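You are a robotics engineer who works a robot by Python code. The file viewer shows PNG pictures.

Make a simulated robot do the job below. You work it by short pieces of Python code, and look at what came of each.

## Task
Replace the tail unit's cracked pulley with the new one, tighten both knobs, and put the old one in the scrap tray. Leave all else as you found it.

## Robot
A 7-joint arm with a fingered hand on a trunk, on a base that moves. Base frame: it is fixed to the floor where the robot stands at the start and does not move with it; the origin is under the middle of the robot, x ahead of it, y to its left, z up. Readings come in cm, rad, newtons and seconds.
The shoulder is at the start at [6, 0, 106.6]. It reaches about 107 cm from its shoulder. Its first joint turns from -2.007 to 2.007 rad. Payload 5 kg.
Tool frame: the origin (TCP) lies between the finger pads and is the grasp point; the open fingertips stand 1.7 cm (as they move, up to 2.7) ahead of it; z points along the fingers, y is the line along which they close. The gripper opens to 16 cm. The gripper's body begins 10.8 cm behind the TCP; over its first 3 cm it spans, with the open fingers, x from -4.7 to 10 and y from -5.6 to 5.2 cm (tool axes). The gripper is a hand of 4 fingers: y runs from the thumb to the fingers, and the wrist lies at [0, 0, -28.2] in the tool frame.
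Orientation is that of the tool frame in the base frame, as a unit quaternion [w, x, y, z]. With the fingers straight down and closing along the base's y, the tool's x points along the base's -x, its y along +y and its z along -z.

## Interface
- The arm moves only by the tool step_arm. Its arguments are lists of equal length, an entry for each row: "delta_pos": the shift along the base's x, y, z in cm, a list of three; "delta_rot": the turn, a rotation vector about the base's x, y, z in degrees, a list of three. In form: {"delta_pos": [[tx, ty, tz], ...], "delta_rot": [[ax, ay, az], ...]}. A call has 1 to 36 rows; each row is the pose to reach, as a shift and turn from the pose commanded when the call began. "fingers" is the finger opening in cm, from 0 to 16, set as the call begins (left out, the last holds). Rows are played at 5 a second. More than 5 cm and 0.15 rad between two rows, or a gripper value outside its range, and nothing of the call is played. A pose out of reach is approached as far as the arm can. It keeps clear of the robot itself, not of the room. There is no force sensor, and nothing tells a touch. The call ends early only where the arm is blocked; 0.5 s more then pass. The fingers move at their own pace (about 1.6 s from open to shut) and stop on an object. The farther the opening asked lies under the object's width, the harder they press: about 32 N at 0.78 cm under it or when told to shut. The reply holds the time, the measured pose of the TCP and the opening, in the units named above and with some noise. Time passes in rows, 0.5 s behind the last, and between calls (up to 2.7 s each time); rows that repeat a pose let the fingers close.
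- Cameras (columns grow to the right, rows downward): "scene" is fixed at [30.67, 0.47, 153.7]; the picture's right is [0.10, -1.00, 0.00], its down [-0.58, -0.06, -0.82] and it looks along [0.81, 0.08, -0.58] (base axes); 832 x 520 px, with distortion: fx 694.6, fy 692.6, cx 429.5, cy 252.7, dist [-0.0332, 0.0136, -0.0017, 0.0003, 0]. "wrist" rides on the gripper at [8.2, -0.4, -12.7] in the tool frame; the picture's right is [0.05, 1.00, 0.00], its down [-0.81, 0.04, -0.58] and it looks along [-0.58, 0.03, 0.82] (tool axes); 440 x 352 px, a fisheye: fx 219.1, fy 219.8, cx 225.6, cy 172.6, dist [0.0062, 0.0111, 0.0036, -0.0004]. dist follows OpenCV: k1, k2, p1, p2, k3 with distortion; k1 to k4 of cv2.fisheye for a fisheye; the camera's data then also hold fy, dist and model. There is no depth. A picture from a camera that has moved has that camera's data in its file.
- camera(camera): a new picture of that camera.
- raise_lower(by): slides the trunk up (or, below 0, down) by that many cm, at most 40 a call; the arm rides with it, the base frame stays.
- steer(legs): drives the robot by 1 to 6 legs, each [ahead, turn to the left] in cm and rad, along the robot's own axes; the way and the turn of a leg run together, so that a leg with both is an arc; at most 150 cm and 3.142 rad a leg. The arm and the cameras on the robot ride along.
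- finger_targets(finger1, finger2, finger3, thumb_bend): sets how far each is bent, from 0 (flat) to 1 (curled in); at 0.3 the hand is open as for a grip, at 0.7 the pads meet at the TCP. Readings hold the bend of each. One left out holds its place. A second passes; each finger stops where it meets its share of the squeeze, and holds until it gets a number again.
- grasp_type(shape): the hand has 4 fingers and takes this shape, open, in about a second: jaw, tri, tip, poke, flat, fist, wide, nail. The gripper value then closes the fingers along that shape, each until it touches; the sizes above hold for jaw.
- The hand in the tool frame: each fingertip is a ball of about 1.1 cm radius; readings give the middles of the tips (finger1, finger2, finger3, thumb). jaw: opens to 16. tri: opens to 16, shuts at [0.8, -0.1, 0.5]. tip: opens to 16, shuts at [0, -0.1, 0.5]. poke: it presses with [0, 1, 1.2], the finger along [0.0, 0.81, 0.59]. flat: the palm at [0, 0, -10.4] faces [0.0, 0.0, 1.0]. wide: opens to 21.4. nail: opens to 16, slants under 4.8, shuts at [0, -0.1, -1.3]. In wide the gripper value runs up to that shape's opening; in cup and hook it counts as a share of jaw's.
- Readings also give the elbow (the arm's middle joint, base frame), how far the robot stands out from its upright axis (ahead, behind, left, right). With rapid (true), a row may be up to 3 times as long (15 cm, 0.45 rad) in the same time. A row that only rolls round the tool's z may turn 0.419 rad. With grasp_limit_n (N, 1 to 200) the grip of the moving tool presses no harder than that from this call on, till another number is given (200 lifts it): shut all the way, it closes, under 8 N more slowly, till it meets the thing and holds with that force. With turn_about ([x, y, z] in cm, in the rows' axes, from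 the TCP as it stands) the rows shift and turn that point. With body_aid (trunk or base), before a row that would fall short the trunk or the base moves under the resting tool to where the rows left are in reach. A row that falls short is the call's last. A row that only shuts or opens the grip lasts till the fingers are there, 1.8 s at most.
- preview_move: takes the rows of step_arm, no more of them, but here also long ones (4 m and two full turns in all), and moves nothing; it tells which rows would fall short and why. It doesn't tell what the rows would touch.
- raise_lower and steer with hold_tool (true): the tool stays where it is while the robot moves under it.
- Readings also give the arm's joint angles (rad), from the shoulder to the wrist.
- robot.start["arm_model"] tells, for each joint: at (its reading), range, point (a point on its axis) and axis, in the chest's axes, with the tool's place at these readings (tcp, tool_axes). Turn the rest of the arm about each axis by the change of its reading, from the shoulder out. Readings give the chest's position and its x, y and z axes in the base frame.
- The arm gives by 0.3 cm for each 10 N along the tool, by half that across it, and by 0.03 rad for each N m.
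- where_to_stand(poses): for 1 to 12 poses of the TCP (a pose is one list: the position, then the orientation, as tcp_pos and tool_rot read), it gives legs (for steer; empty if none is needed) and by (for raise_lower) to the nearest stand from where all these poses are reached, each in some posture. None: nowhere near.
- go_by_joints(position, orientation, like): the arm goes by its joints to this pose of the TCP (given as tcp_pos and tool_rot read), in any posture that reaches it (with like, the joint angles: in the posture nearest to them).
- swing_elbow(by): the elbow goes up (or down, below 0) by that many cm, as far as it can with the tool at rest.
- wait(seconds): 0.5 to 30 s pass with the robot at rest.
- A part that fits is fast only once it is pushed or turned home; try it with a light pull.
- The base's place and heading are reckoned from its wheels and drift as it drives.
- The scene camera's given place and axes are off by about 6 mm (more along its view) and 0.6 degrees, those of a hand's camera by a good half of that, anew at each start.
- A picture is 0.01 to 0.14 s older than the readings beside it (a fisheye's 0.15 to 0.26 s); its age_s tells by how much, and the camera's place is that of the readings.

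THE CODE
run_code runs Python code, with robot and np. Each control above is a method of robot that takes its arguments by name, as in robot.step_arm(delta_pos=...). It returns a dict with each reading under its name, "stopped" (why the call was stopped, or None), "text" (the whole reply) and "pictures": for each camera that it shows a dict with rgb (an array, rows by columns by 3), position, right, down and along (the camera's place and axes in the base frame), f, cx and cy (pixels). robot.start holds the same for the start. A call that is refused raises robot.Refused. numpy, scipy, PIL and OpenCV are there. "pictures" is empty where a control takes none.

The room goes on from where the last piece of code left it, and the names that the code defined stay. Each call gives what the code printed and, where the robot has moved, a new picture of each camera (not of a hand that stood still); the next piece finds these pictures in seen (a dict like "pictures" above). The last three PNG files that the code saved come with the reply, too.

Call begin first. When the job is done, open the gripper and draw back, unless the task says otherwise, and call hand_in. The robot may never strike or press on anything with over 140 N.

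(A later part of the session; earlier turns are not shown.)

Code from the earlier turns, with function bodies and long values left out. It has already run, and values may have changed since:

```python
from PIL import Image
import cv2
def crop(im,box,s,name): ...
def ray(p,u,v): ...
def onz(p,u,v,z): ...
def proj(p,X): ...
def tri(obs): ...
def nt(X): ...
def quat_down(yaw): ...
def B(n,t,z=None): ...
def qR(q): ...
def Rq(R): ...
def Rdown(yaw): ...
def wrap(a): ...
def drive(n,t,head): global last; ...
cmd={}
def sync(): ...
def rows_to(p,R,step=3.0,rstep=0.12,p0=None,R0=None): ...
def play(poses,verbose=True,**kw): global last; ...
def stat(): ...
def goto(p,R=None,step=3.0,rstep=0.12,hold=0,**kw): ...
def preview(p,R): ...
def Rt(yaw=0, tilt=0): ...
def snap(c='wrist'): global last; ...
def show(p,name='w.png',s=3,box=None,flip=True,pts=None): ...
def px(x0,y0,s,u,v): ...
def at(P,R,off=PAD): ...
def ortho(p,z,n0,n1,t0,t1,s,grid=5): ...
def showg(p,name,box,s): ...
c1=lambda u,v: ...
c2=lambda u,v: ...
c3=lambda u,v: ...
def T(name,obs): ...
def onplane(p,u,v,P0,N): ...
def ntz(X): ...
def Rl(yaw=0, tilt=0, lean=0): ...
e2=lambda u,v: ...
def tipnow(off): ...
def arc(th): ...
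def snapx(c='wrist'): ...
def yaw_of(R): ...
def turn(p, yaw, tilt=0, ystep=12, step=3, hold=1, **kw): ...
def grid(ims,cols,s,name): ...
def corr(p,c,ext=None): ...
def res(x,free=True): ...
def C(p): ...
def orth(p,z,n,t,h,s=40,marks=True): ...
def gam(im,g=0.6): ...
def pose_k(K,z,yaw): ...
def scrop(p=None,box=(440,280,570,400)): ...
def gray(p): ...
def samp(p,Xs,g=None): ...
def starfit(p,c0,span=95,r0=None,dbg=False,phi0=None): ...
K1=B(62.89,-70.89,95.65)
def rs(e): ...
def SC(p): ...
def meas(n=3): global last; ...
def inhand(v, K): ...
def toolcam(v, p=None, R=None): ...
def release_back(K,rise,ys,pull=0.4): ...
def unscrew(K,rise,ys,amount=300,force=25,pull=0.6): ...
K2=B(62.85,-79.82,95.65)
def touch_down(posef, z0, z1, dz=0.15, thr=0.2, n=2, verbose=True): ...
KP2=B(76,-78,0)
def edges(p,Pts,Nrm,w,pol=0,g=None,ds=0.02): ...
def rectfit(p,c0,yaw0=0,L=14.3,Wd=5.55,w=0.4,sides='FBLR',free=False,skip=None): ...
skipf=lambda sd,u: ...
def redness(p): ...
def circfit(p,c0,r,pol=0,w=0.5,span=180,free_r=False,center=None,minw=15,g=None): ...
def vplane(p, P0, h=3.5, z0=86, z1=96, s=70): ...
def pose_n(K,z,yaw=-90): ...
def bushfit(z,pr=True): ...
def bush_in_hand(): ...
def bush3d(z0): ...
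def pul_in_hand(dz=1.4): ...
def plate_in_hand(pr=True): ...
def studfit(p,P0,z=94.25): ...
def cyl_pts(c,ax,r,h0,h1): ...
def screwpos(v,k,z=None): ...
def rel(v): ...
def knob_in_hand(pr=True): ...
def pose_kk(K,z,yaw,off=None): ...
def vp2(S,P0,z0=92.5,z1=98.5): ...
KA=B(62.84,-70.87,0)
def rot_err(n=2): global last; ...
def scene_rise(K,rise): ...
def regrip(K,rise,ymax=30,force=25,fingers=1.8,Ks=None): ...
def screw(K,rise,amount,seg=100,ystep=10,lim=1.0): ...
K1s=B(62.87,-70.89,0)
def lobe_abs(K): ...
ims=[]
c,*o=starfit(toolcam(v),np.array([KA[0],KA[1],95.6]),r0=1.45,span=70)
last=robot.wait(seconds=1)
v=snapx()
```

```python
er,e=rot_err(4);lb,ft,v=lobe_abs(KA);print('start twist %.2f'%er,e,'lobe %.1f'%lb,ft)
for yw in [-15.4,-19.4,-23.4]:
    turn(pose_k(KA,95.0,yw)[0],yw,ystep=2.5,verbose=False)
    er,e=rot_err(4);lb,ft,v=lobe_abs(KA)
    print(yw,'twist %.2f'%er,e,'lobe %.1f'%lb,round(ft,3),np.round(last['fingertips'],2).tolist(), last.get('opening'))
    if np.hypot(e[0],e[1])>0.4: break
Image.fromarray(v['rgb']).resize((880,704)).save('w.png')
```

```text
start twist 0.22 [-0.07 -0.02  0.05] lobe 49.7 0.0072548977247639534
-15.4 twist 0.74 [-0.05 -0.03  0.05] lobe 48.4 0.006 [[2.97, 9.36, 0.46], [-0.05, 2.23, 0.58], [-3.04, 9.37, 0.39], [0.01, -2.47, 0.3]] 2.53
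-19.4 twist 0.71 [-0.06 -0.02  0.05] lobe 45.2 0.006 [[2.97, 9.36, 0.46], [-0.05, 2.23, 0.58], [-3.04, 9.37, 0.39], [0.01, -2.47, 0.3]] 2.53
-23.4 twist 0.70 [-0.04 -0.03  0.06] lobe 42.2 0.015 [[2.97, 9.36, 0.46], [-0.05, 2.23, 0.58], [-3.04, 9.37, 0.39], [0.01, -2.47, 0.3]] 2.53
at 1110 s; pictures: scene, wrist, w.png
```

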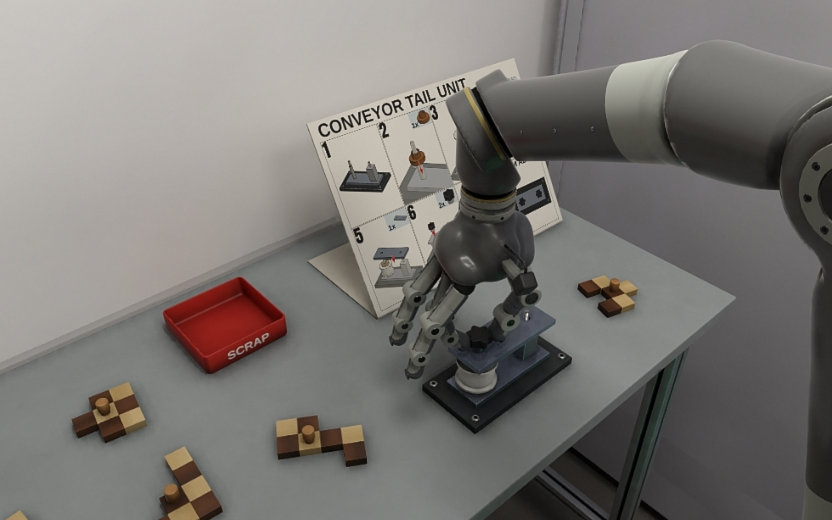

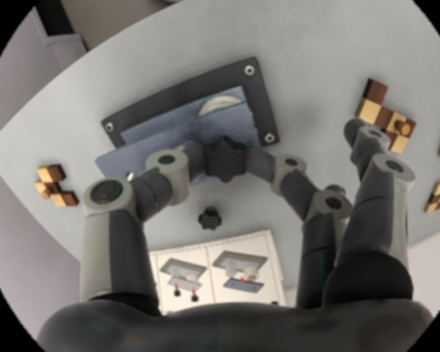

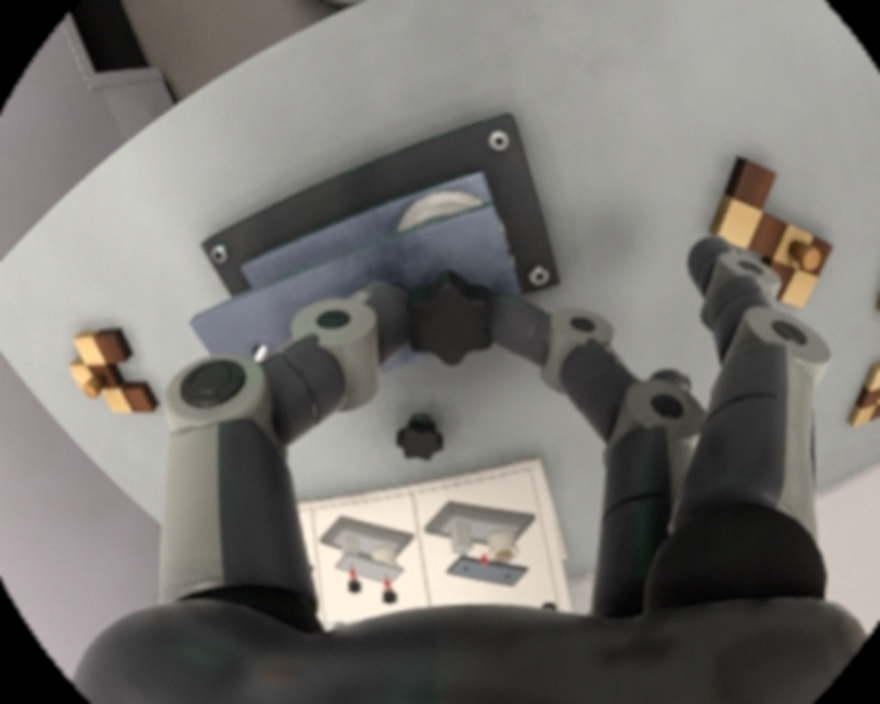

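```python
for yw in [-27.4,-31.4,-35.4]:
    turn(pose_k(KA,95.0,yw)[0],yw,ystep=2.5,verbose=False)
    er,e=rot_err(5);lb,ft,v=lobe_abs(KA)
    print(yw,'twist %.2f'%er,e,'lobe %.1f'%lb,round(ft,3),np.round(last['fingertips'],2).tolist(), last.get('opening'))
    if np.hypot(e[0],e[1])>0.4 or er>1.6: break
Image.fromarray(v['rgb']).resize((880,704)).save('w.png')
```

```text
-27.4 twist 1.20 [-0.04 -0.03  0.05] lobe 38.2 0.006 [[2.97, 9.36, 0.46], [-0.05, 2.23, 0.58], [-3.04, 9.37, 0.39], [0.01, -2.47, 0.3]] 2.53
-31.4 twist 0.90 [-0.05 -0.05  0.04] lobe 34.6 0.008 [[2.97, 9.36, 0.46], [-0.05, 2.23, 0.58], [-3.04, 9.37, 0.39], [0.01, -2.47, 0.3]] 2.51
-35.4 twist 1.10 [-0.06 -0.04  0.04] lobe 31.2 0.009 [[2.97, 9.36, 0.46], [-0.05, 2.23, 0.58], [-3.04, 9.37, 0.39], [0.01, -2.47, 0.3]] 2.51
at 1117 s; pictures: scene, wrist, w.png
```

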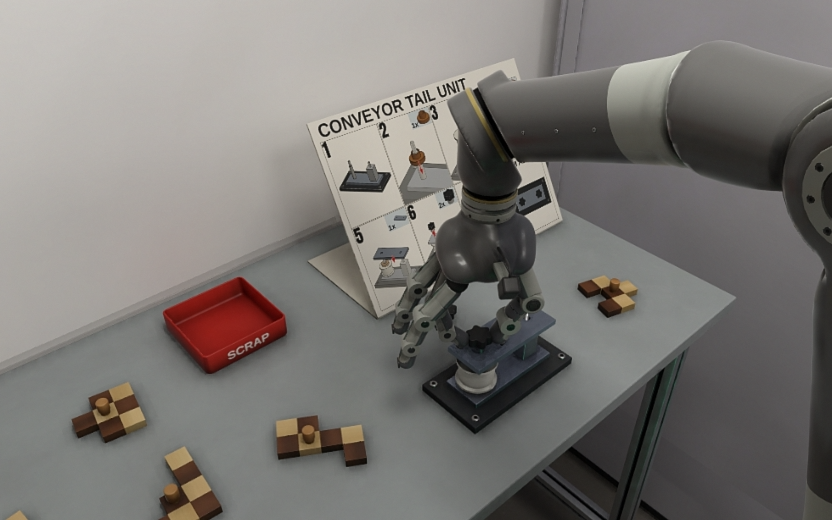

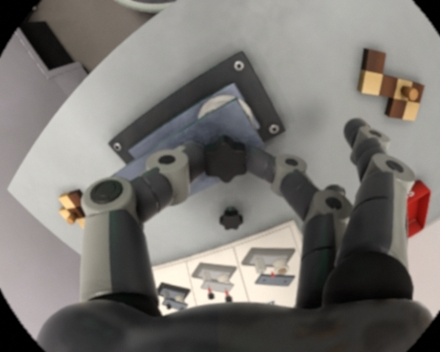

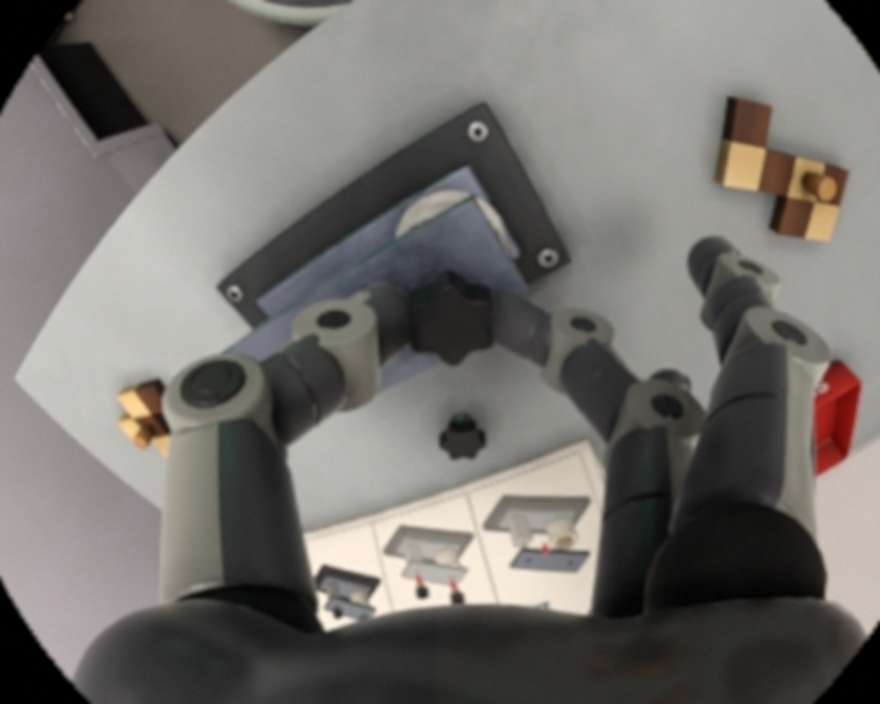

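```python
for yw in [-39.4,-43.4,-47.4]:
    turn(pose_k(KA,95.0,yw)[0],yw,ystep=2.5,verbose=False)
    er,e=rot_err(6);lb,ft,v=lobe_abs(KA)
    print(yw,'twist %.2f'%er,e,'lobe %.1f'%lb,round(ft,3),np.round(last['fingertips'],2).tolist(), last.get('opening'))
    if np.hypot(e[0],e[1])>0.3 or er>1.6: break
Image.fromarray(v['rgb']).resize((880,704)).save('w.png')
```

```text
-39.4 twist 0.84 [-0.06 -0.04  0.05] lobe 27.0 0.011 [[2.97, 9.36, 0.46], [-0.05, 2.23, 0.58], [-3.04, 9.37, 0.39], [0.01, -2.47, 0.3]] 2.51
-43.4 twist 1.29 [-0.06 -0.04  0.04] lobe 23.6 0.012 [[2.97, 9.36, 0.46], [-0.05, 2.23, 0.58], [-3.04, 9.37, 0.39], [0.01, -2.47, 0.3]] 2.51
-47.4 twist 1.28 [-0.06 -0.03  0.05] lobe 19.7 0.008 [[2.97, 9.36, 0.46], [-0.05, 2.23, 0.58], [-3.04, 9.37, 0.39], [0.01, -2.47, 0.3]] 2.51
at 1124 s; pictures: scene, wrist, w.png
```

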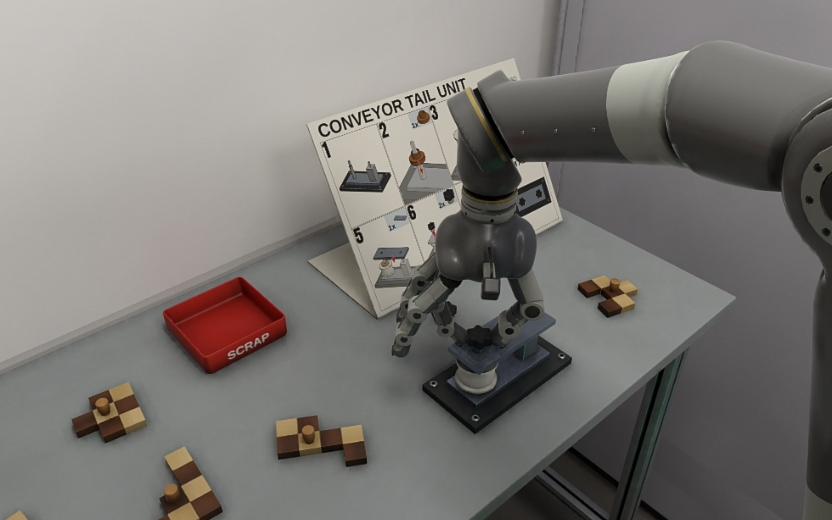

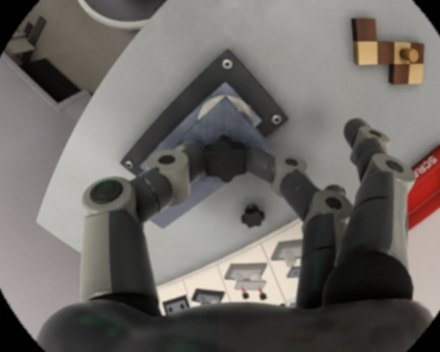

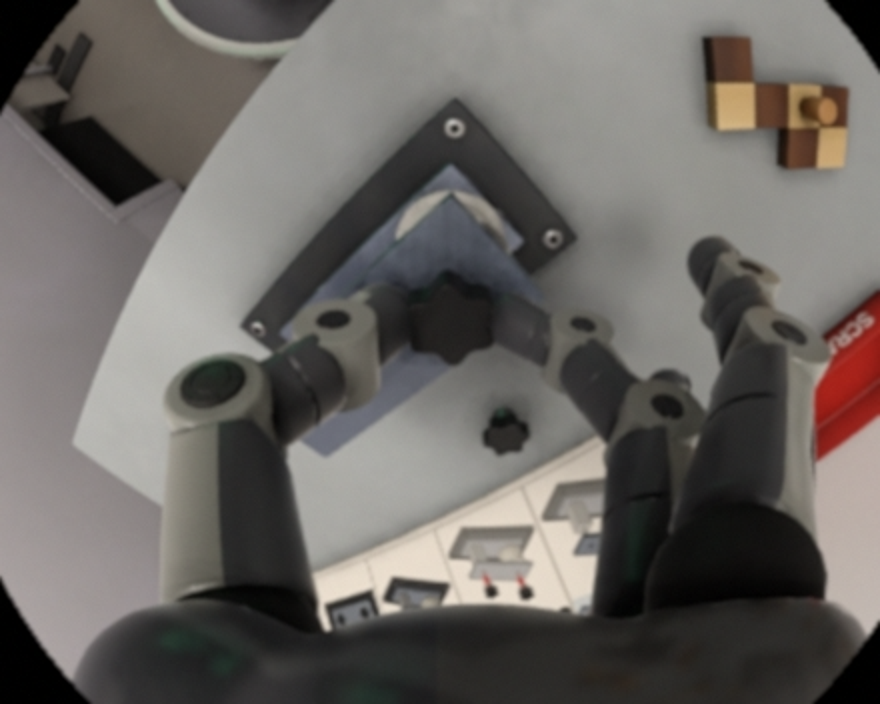

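```python
turn(pose_k(KA,95.0,-45)[0],-45,ystep=2.5,verbose=False)
goto(cmd['p'],fingers=5.0,hold=4)
lb,ft,v=lobe_abs(KA);print(lb,ft)
goto(pose_k(KA,100.0,-45)[0],step=1.5,hold=1)
last=robot.grasp_type(shape='jaw');print(last['text'])
goto(cmd['p'],fingers=4.6,hold=5)
turn(pose_k(KP2,100,0)[0],0,ystep=7,step=2.5,hold=2)
```

```text
t 1126.9 tcp nt [ 62.87 -70.86] z 95.70 err [ 0.01 -0.02  0.15] [-0.12  0.23 -0.09] open 5.1 j [-0.131, 0.169, -0.318, 1.831, -0.33, 1.367, -1.388]
21.741598663524005 0.009499451626242106
t 1128.9 tcp nt [ 62.9  -70.84] z 100.64 err [0.02 0.02 0.09] [-0.12  0.23 -0.09] open 5.1 j [-0.129, 0.134, -0.314, 1.742, -0.398, 1.515, -1.431]
t: 1129.8
tcp_pos: [94.68, -3.67, 100.58]
tool_rot: [-0.002, -0.01, 1.0, -0.001]
opening: 15.96
shape: jaw
bend: [0.29, 0.31, 0.3, 0.31]
fingertips: [[2.98, 9.06, 0.64], [-0.02, 8.8, 0.77], [-2.96, 9.07, 0.56], [0.02, -8.98, 0.55]]
joint angles: [-0.129, 0.134, -0.314, 1.744, -0.398, 1.515, -1.433]
elbow: [63.13, -25.32, 136.56]
trunk travel left (down, up): [-59.7, 39.3]
robot x, y, heading: [52.13, -36.11, 0.795]
stands out: [63.1, 30.2, 34.5, 34.5]
chest position: [52.36, -36.17, 98.79]
chest axes: [[0.7005, 0.7137, -0.0001], [-0.7137, 0.7005, 0.0], [0.0, 0.0001, 1.0]]
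t 1133.1 tcp nt [ 62.86 -70.91] z 100.58 err [ 0.04 -0.06  0.03] [-0.12  0.23 -0.09] open 4.63 j [-0.129, 0.134, -0.314, 1.744, -0.398, 1.515, -1.433]
t 1135.1 tcp nt [ 76.21 -77.87] z 100.47 err [ 0.09  0.21 -0.08] [-0.35  0.23  0.07] open 4.64 j [0.065, 0.529, -0.269, 1.197, -0.396, 1.73, -2.433]
at 1135 s; pictures: scene, wrist
```

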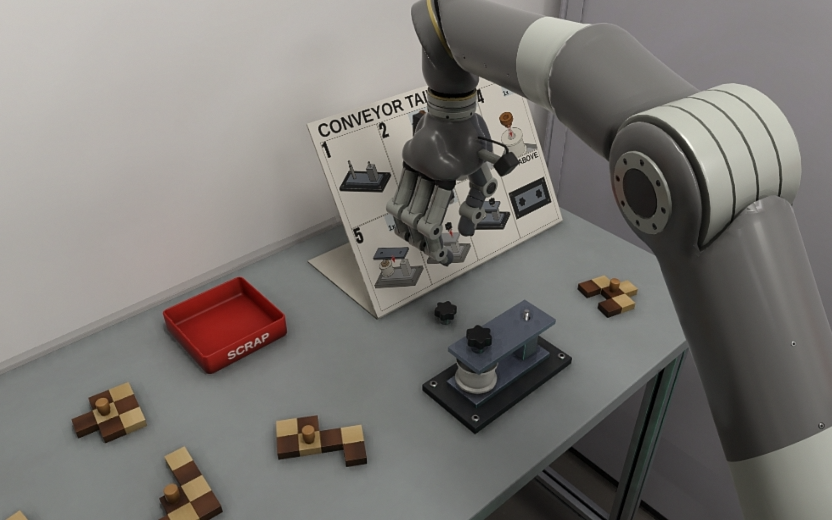

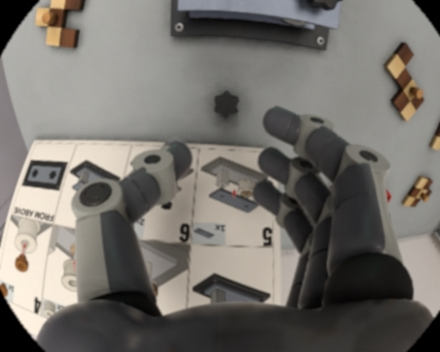

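```python
goto(pose_k(B(76.15,-78,0),90.0,0)[0],step=2,hold=2)
res=[]
for i in range(3):
    v=snapx();c,*o=starfit(toolcam(v),B(76.15,-78,87.6),span=70,r0=1.45);res.append(ntz(c));print(ntz(c),np.round(o,3))
Image.fromarray(v['rgb']).resize((880,704)).save('w.png')
```

```text
t 1136.7 tcp nt [ 76.07 -77.98] z 90.59 err [-0.04 -0.08  0.04] [-0.09  0.21 -0.08] open 4.64 j [0.073, 0.574, -0.239, 1.379, -0.274, 1.433, -2.318]
[ 76.06 -77.9   87.6 ] [0.66 1.43 0.19 0.03]
[ 76.07 -77.91  87.6 ] [59.63  1.43  0.2   0.02]
[ 76.06 -77.89  87.6 ] [0.72 1.43 0.21 0.03]
at 1137 s; pictures: scene, wrist, w.png
```

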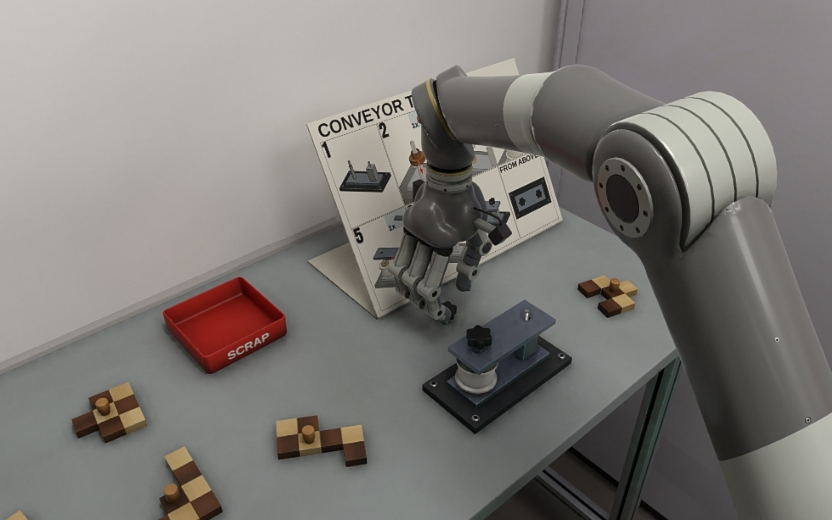

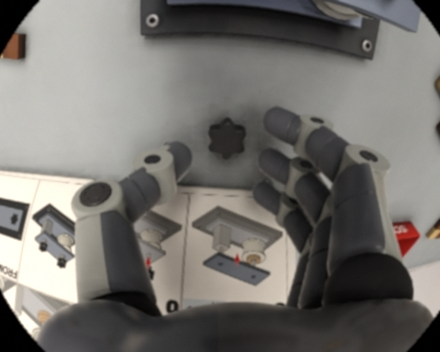

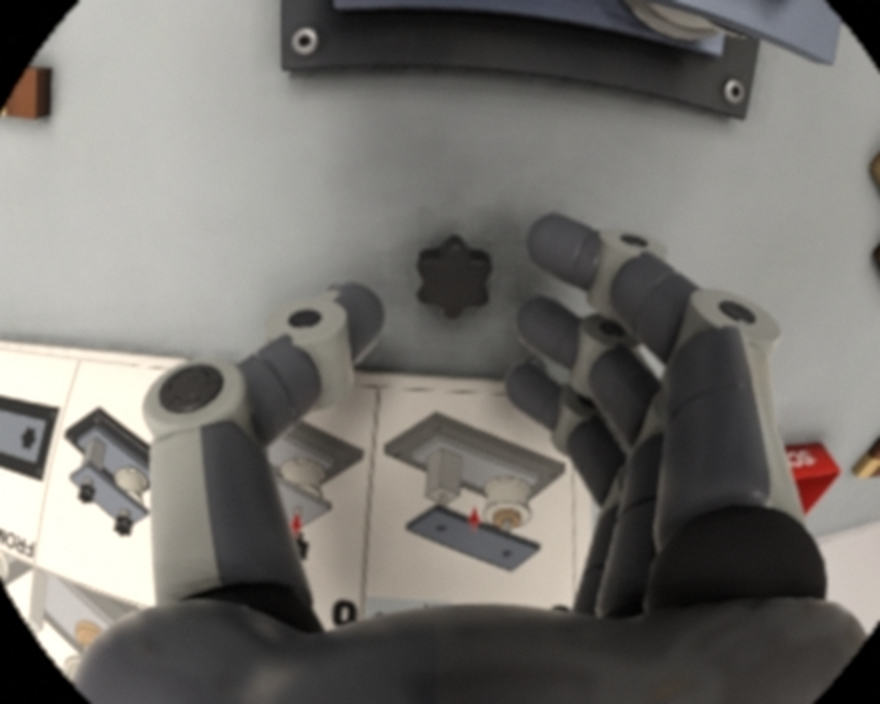

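```python
KQ=B(76.10,-77.81,0)
goto(pose_k(KQ,88.5,0)[0],step=1,hold=0,verbose=False)
goto(pose_k(KQ,86.9,0)[0],step=0.8,hold=2)
print(meas(3))
v=knob_in_hand()
Image.fromarray(v['rgb']).resize((880,704)).save('w.png')
```

```text
t 1138.5 tcp nt [ 76.09 -77.88] z 87.48 err [ 0.07 -0.09  0.03] [-0.09  0.21 -0.08] open 4.64 j [0.077, 0.599, -0.229, 1.419, -0.241, 1.351, -2.288]
[-0.02 -0.12  0.04]
knob [ 76.06 -77.86  87.5 ] tool [ 0.04 -0.1  -0.05] dlobe 0.8 0.017
at 1139 s; pictures: scene, wrist, w.png
```

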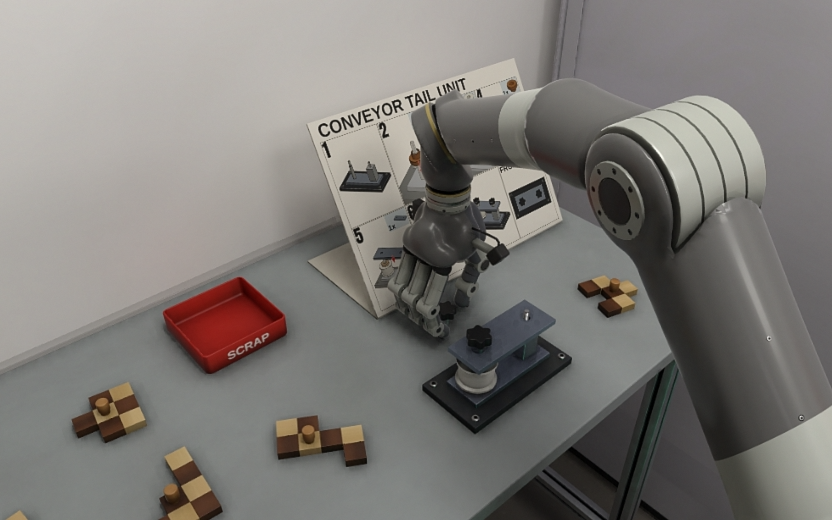

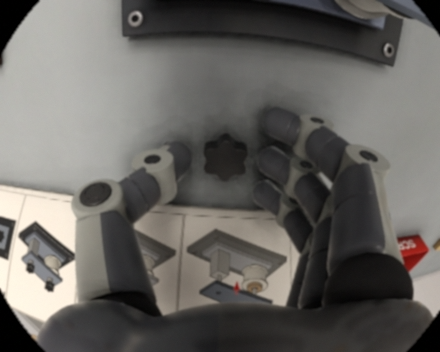

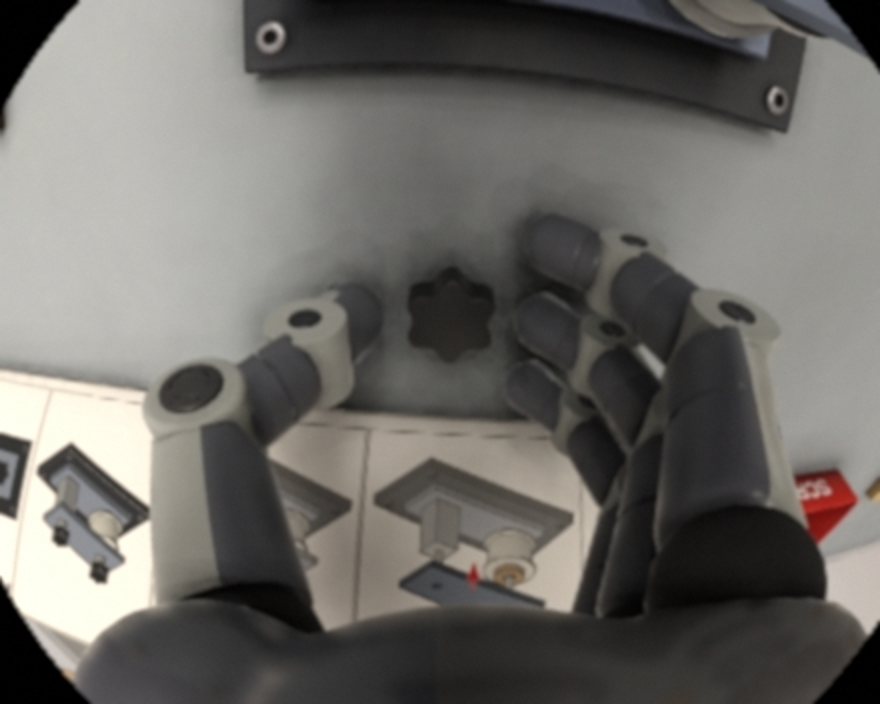

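```python
KQ=B(76.10,-77.75,0)
goto(pose_k(KQ,86.9,0)[0],hold=1,verbose=False)
goto(cmd['p'],fingers=1.8,grasp_limit_n=25,hold=7)
print(last['fingertips'])
v=knob_in_hand()
goto(pose_k(KQ,89,0)[0],step=0.7,hold=0,verbose=False)
goto(pose_k(KQ,99,0)[0],step=2,hold=1)
v=knob_in_hand()
print(last['fingertips'])
Image.fromarray(v['rgb']).resize((880,704)).save('w.png')
```

```text
t 1142.6 tcp nt [ 76.25 -77.65] z 87.48 err [0.07 0.15 0.03] [ 0.02  0.26 -0.08] open 1.97 j [0.075, 0.597, -0.229, 1.421, -0.241, 1.351, -2.286]
[[2.97, 1.37, 0.53], [0.03, 2.64, 0.73], [-2.95, 1.39, 0.45], [-0.04, -2.22, 0.41]]
knob [ 76.31 -76.66  87.5 ] tool [-0.21  1.04 -0.05] dlobe -26.2 0.087
t 1145.4 tcp nt [ 76.18 -77.82] z 99.41 err [ 0.14 -0.02 -0.14] [-0.09  0.21 -0.08] open 1.92 j [0.065, 0.529, -0.26, 1.223, -0.384, 1.693, -2.409]
knob [ 76.18 -77.69  99.6 ] tool [-0.08  0.01 -0.05] dlobe 10.3 0.087
[[3.03, 1.56, 0.51], [-0.01, 2.52, 0.78], [-3.03, 1.5, 0.61], [0.01, -2.27, 0.48]]
at 1145 s; pictures: scene, wrist, w.png
```

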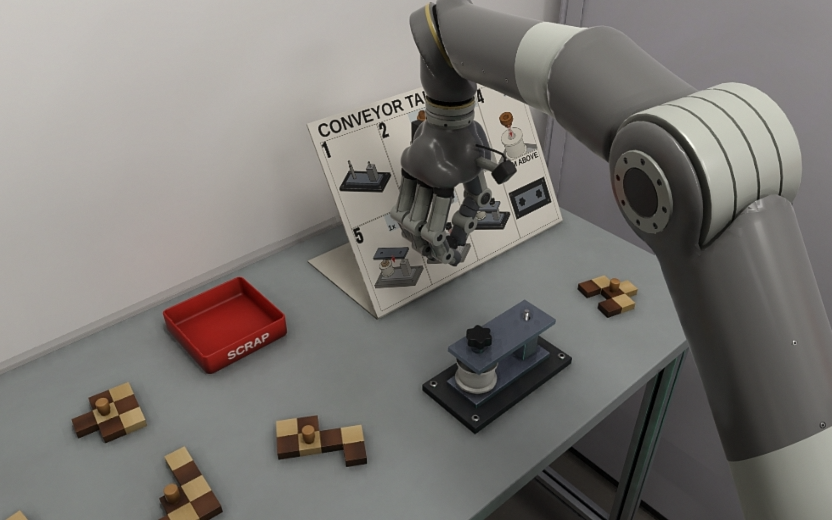

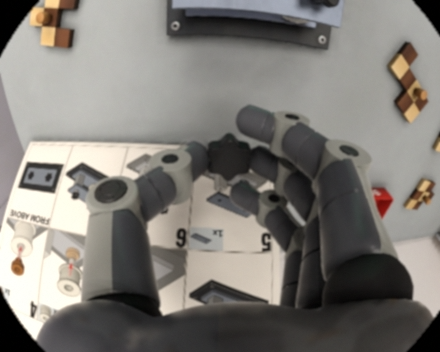

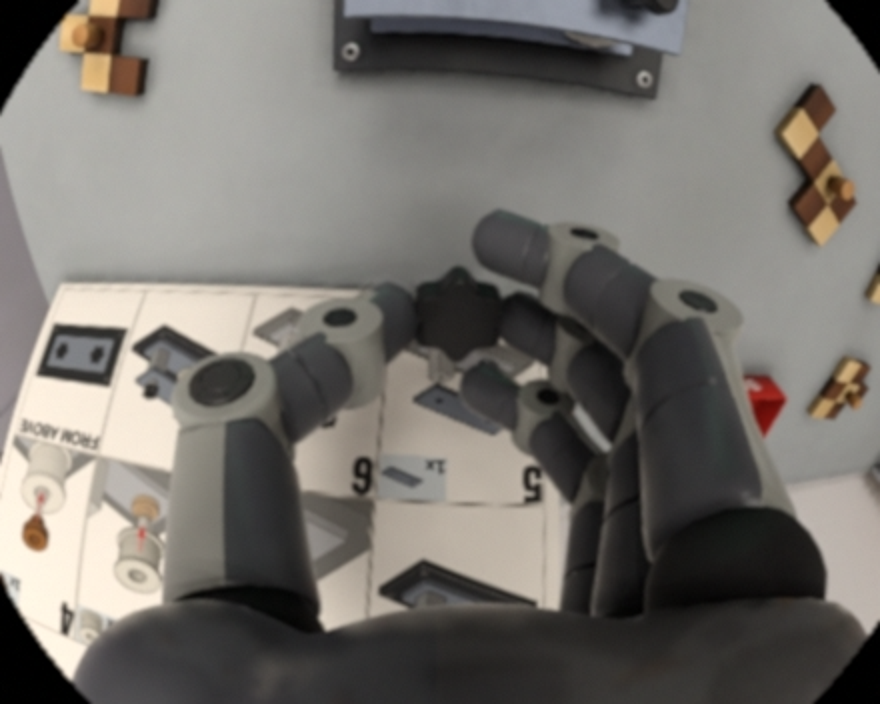

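```python
PADK=np.array([-0.03,0.12,0.55])
KB=B(62.76,-79.76,0)
turn(pose_kk(KB,99,-90),-90,ystep=7,step=2.5,hold=2)
print(meas(3))
goto(pose_kk(KB,97.3,-90),step=0.8,hold=2)
print(meas(3))
v=knob_in_hand()
print(last['fingertips'])
Image.fromarray(v['rgb']).resize((1320,1056),Image.BICUBIC).save('w.png')
```

```text
t 1148.8 tcp nt [ 62.68 -79.87] z 99.64 err [ 0.12 -0.07  0.09] [0.09 0.21 0.07] open 1.98 j [-0.164, 0.216, -0.579, 1.698, -0.312, 1.504, -0.894]
[ 0.04 -0.14  0.09]
t 1150.9 tcp nt [ 62.64 -79.76] z 97.95 err [ 0.02 -0.02  0.1 ] [0.09 0.21 0.07] open 1.97 j [-0.161, 0.225, -0.576, 1.731, -0.286, 1.454, -0.881]
[ 0.01 -0.02  0.09]
knob [ 62.74 -79.63  97.9 ] tool [ 0.1   0.1  -0.05] dlobe 1.6 0.008
[[3.01, 1.59, 0.44], [-0.01, 2.52, 0.78], [-3.03, 1.56, 0.49], [-0.04, -2.3, 0.4]]
at 1152 s; pictures: scene, wrist, w.png
```

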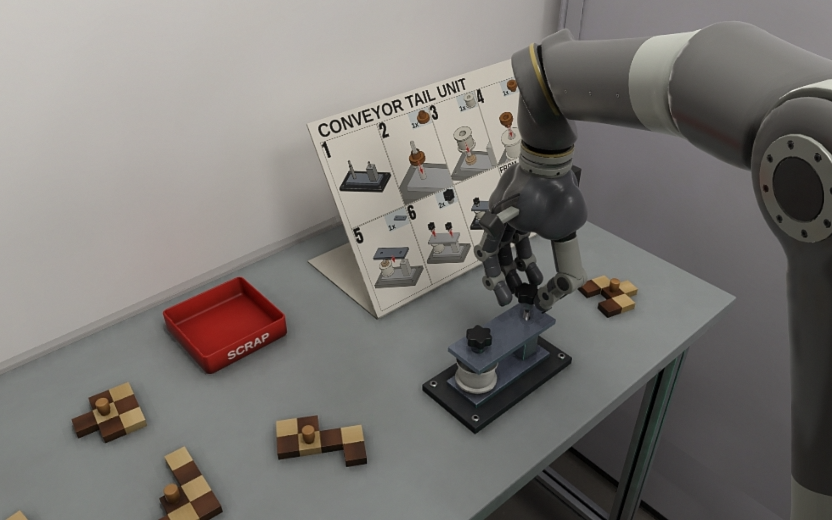

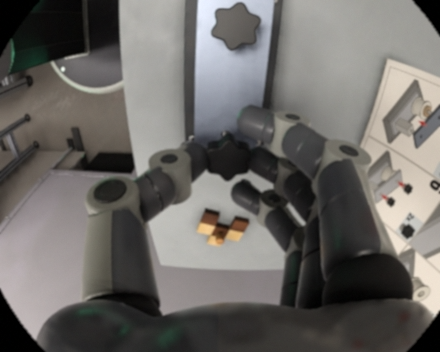

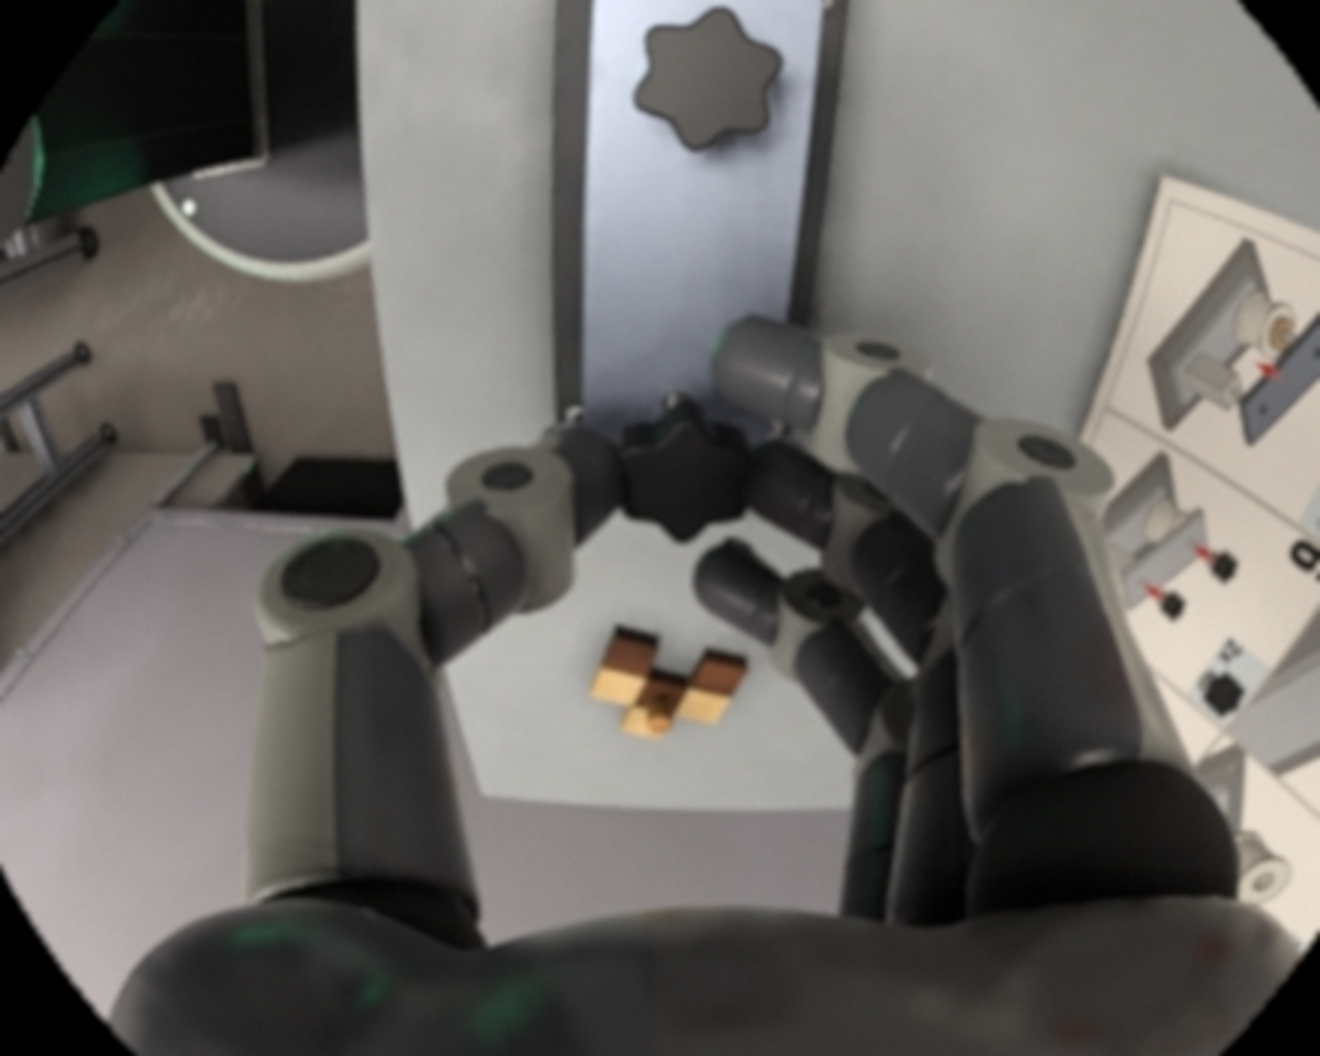

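```python
for i in range(3):
    v=knob_in_hand()
    c,*o=starfit(toolcam(v),K1,span=180,r0=1.45);print('K1',ntz(c),np.round(o,3))
S=snap('scene')
Image.fromarray(np.hstack([cv2.resize(gam(scrop(S,(490,265,570,345))),None,fx=9,fy=9,interpolation=cv2.INTER_CUBIC),cv2.resize(gam(vp2(S,K2,92.5,98.5)),(720,720))])).save('s.png')
goto(pose_kk(KB,99,-90),step=0.8,hold=2)
v=snapx()
im=v.copy();im['rgb']=gam(v['rgb'])
pts=[proj(toolcam(v),B(62.85,-79.82,z)) for z in (93.1,94.25)]
print(pts)
show(im,'w.png',s=10,box=(185,95,275,185),pts=[np.ravel(p) for p in pts])
```

```text
knob [ 62.74 -79.63  97.9 ] tool [ 0.1   0.1  -0.05] dlobe 1.6 0.008
K1 [ 62.81 -70.82  95.65] [21.78  1.43  0.17  0.04]
knob [ 62.73 -79.63  97.9 ] tool [ 0.1   0.09 -0.05] dlobe 1.6 0.01
K1 [ 62.81 -70.82  95.65] [21.67  1.43  0.17  0.04]
knob [ 62.73 -79.64  97.9 ] tool [ 0.09  0.09 -0.05] dlobe 1.8 0.007
K1 [ 62.81 -70.82  95.65] [21.8   1.43  0.17  0.04]
t 1152.9 tcp nt [ 62.59 -79.77] z 99.67 err [-0.01 -0.06  0.12] [-0.06  0.15  0.18] open 1.97 j [-0.161, 0.213, -0.574, 1.698, -0.316, 1.506, -0.894]
[array([[227.7 , 126.53]]), array([[227.91, 131.51]])]
at 1153 s; pictures: scene, wrist, s.png, w.png
```

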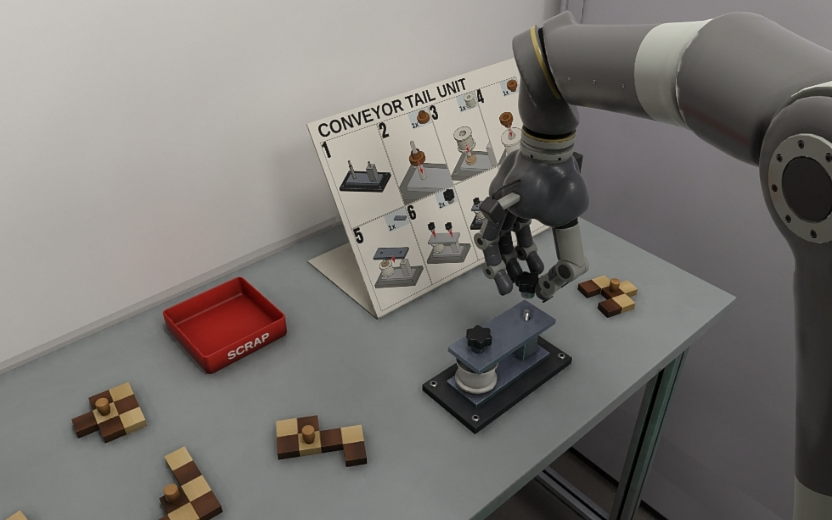

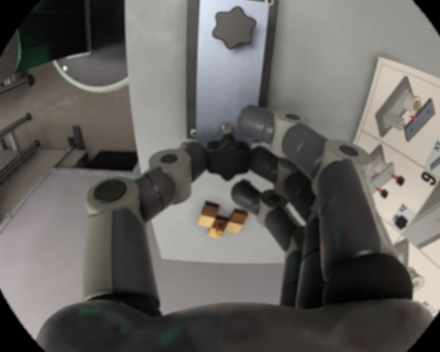

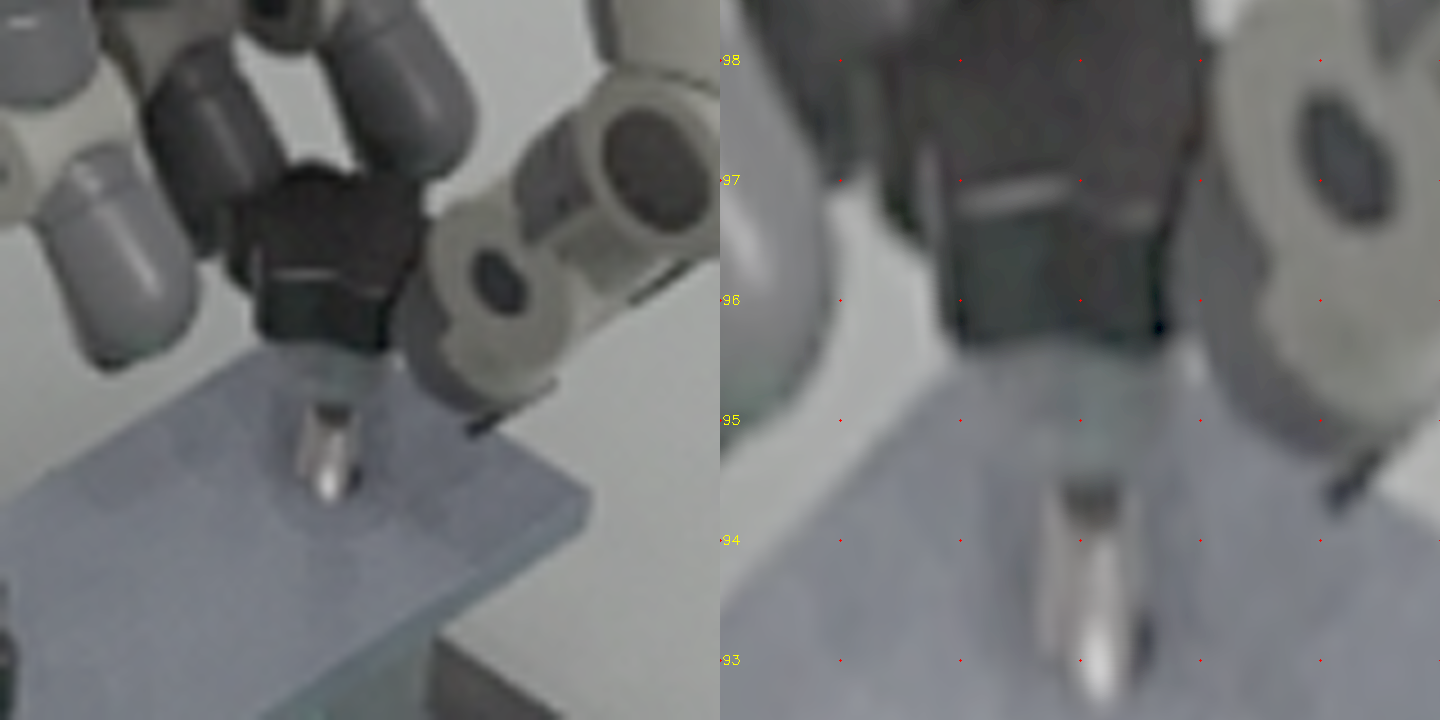

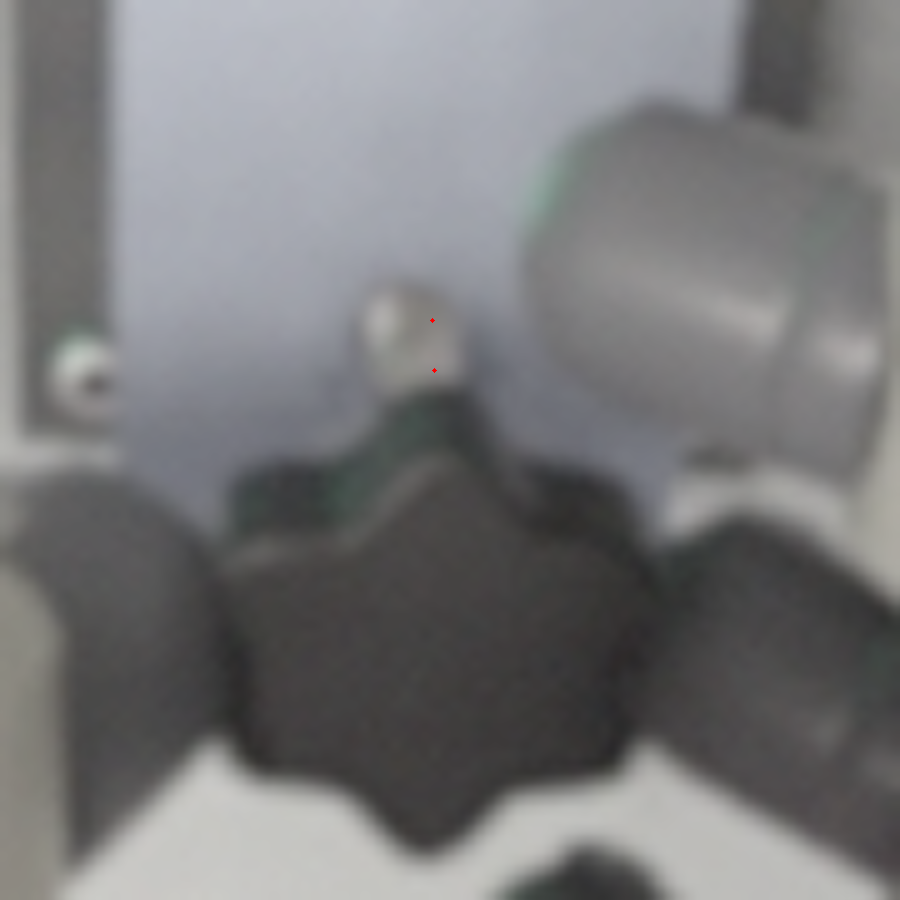

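```python
PADK=np.array([0.09,0.11,0.55])
KB=B(62.71,-79.76,0)
goto(pose_kk(KB,96.9,-90),step=0.8,hold=2)
S=snap('scene');a=cv2.resize(gam(vp2(S,K2,92.5,98.5)),(720,720))
zc=touch_down(lambda z:pose_kk(KB,z,-90),96.6,94.9)
v=knob_in_hand();print(last['fingertips'])
S=snap('scene')
Image.fromarray(np.hstack([a,cv2.resize(gam(vp2(S,K2,92.5,98.5)),(720,720))])).save('s.png')
```

```text
t 1154.0 tcp nt [ 62.56 -79.79] z 97.48 err [-0.07  0.01  0.03] [0.09 0.21 0.18] open 1.97 j [-0.155, 0.229, -0.571, 1.738, -0.281, 1.442, -0.878]
contact: cmd 95.25 stop 95.53 e0 0.00 [-0.01 -0.1   0.28] [(96.45, np.float64(0.12)), (96.3, np.float64(0.07)), (96.15, np.float64(0.04)), (96.0, np.float64(0.11)), (95.85, np.float64(0.05)), (95.7, np.float64(0.06)), (95.55, np.float64(0.05)), (95.4, np.float64(0.17)), (95.25, np.float64(0.28))]
knob [ 62.67 -79.83  95.85] tool [ 0.02  0.07 -0.05] dlobe 0.6 0.006
[[3.01, 1.59, 0.44], [0.0, 2.48, 0.55], [-3.03, 1.56, 0.49], [0.09, -2.37, 0.5]]
at 1166 s; pictures: scene, wrist, s.png
```

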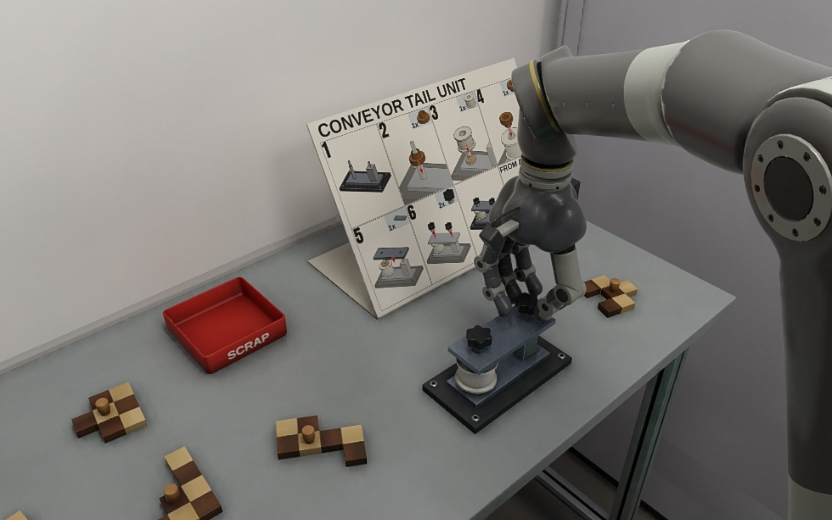

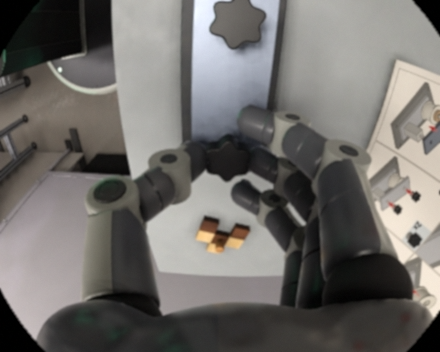

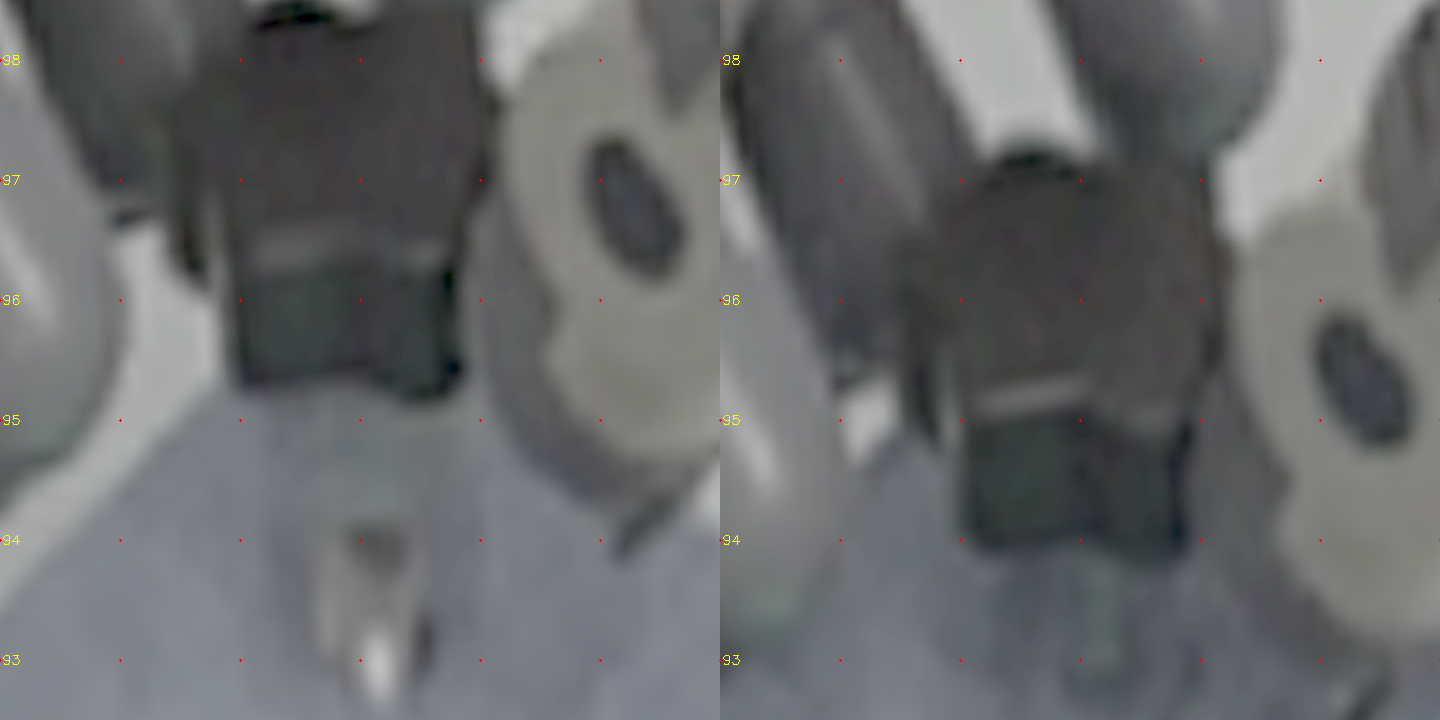

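```python
PADK=np.array([0.02,0.08,0.55])
KB=B(62.72,-79.84,0)
goto(pose_kk(KB,95.3,-90),hold=1,verbose=False)
for yw,z in [(-120,95.3),(-160,95.28),(-200,95.27),(-245,95.26),(-290,95.25)]:
    turn(pose_kk(KB,z,yw),yw,ystep=8,hold=0,verbose=False)
    er,e=rot_err(3);v=knob_in_hand(False)
    print(yw,'twist %.2f'%er,e,'dl %.1f'%v['dl'],v['loc'][:2],last['fingertips'][1],last['fingertips'][3],last['joint angles'][6])
    if er>0.9 or np.hypot(e[0],e[1])>0.4: break
```

```text
-120 twist -0.08 [ 0.01 -0.08  0.24] dl 4.3 [-0.02 -0.01] [0.01, 2.41, 0.61] [0.09, -2.37, 0.5] -0.358
-160 twist -0.07 [-0.05 -0.03  0.16] dl 0.1 [0.01 0.08] [-0.03, 2.38, 0.64] [0.09, -2.37, 0.5] 0.297
-200 twist 0.11 [0.1  0.   0.03] dl 0.9 [-0.03  0.05] [-0.03, 2.38, 0.64] [0.09, -2.37, 0.5] 0.949
-245 twist -0.24 [0.08 0.14 0.25] dl 0.2 [-0.    0.09] [0.07, 2.44, 0.76] [0.01, -2.36, 0.51] 1.641
-290 twist -0.09 [ 0.11 -0.    0.18] dl 0.9 [-0.03  0.07] [-0.06, 2.44, 0.63] [0.01, -2.36, 0.51] 2.26
at 1178 s; pictures: scene, wrist
```

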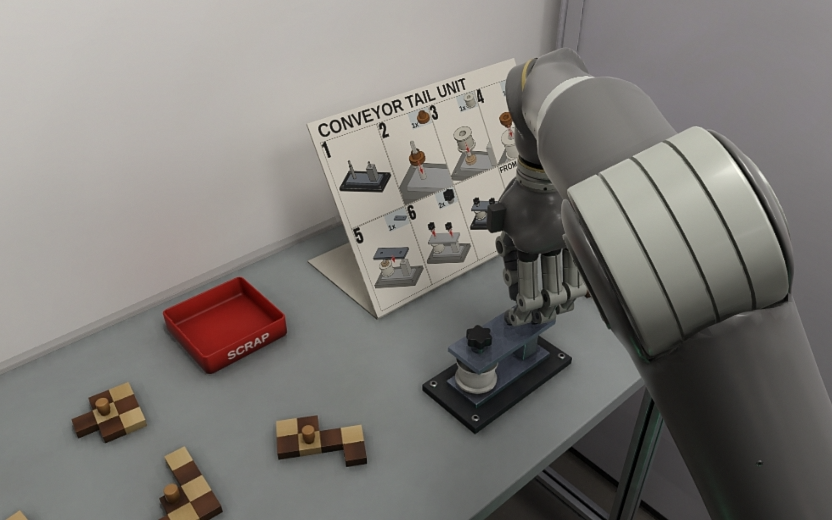

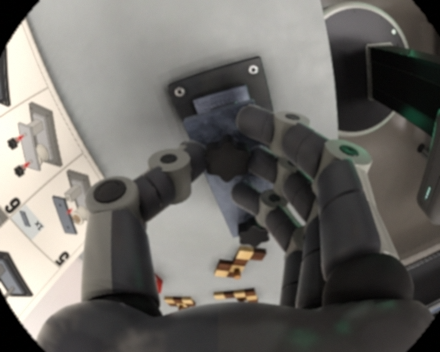

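```python
for z in [95.45,95.65,95.8,95.4]:
    goto(pose_kk(KB,z,-290),hold=1,verbose=False);print(z,meas(4),last['fingertips'][1],last['fingertips'][3])
```

```text
95.45 [ 0.09 -0.02  0.03] [-0.06, 2.44, 0.63] [0.01, -2.36, 0.51]
95.65 [ 0.17  0.02 -0.1 ] [-0.04, 2.46, 0.69] [0.01, -2.36, 0.51]
95.8 [ 0.24 -0.08 -0.15] [-0.04, 2.46, 0.69] [0.01, -2.36, 0.51]
95.4 [ 0.25 -0.08  0.17] [-0.04, 2.46, 0.69] [0.01, -2.36, 0.51]
at 1187 s; pictures: scene, wrist
```

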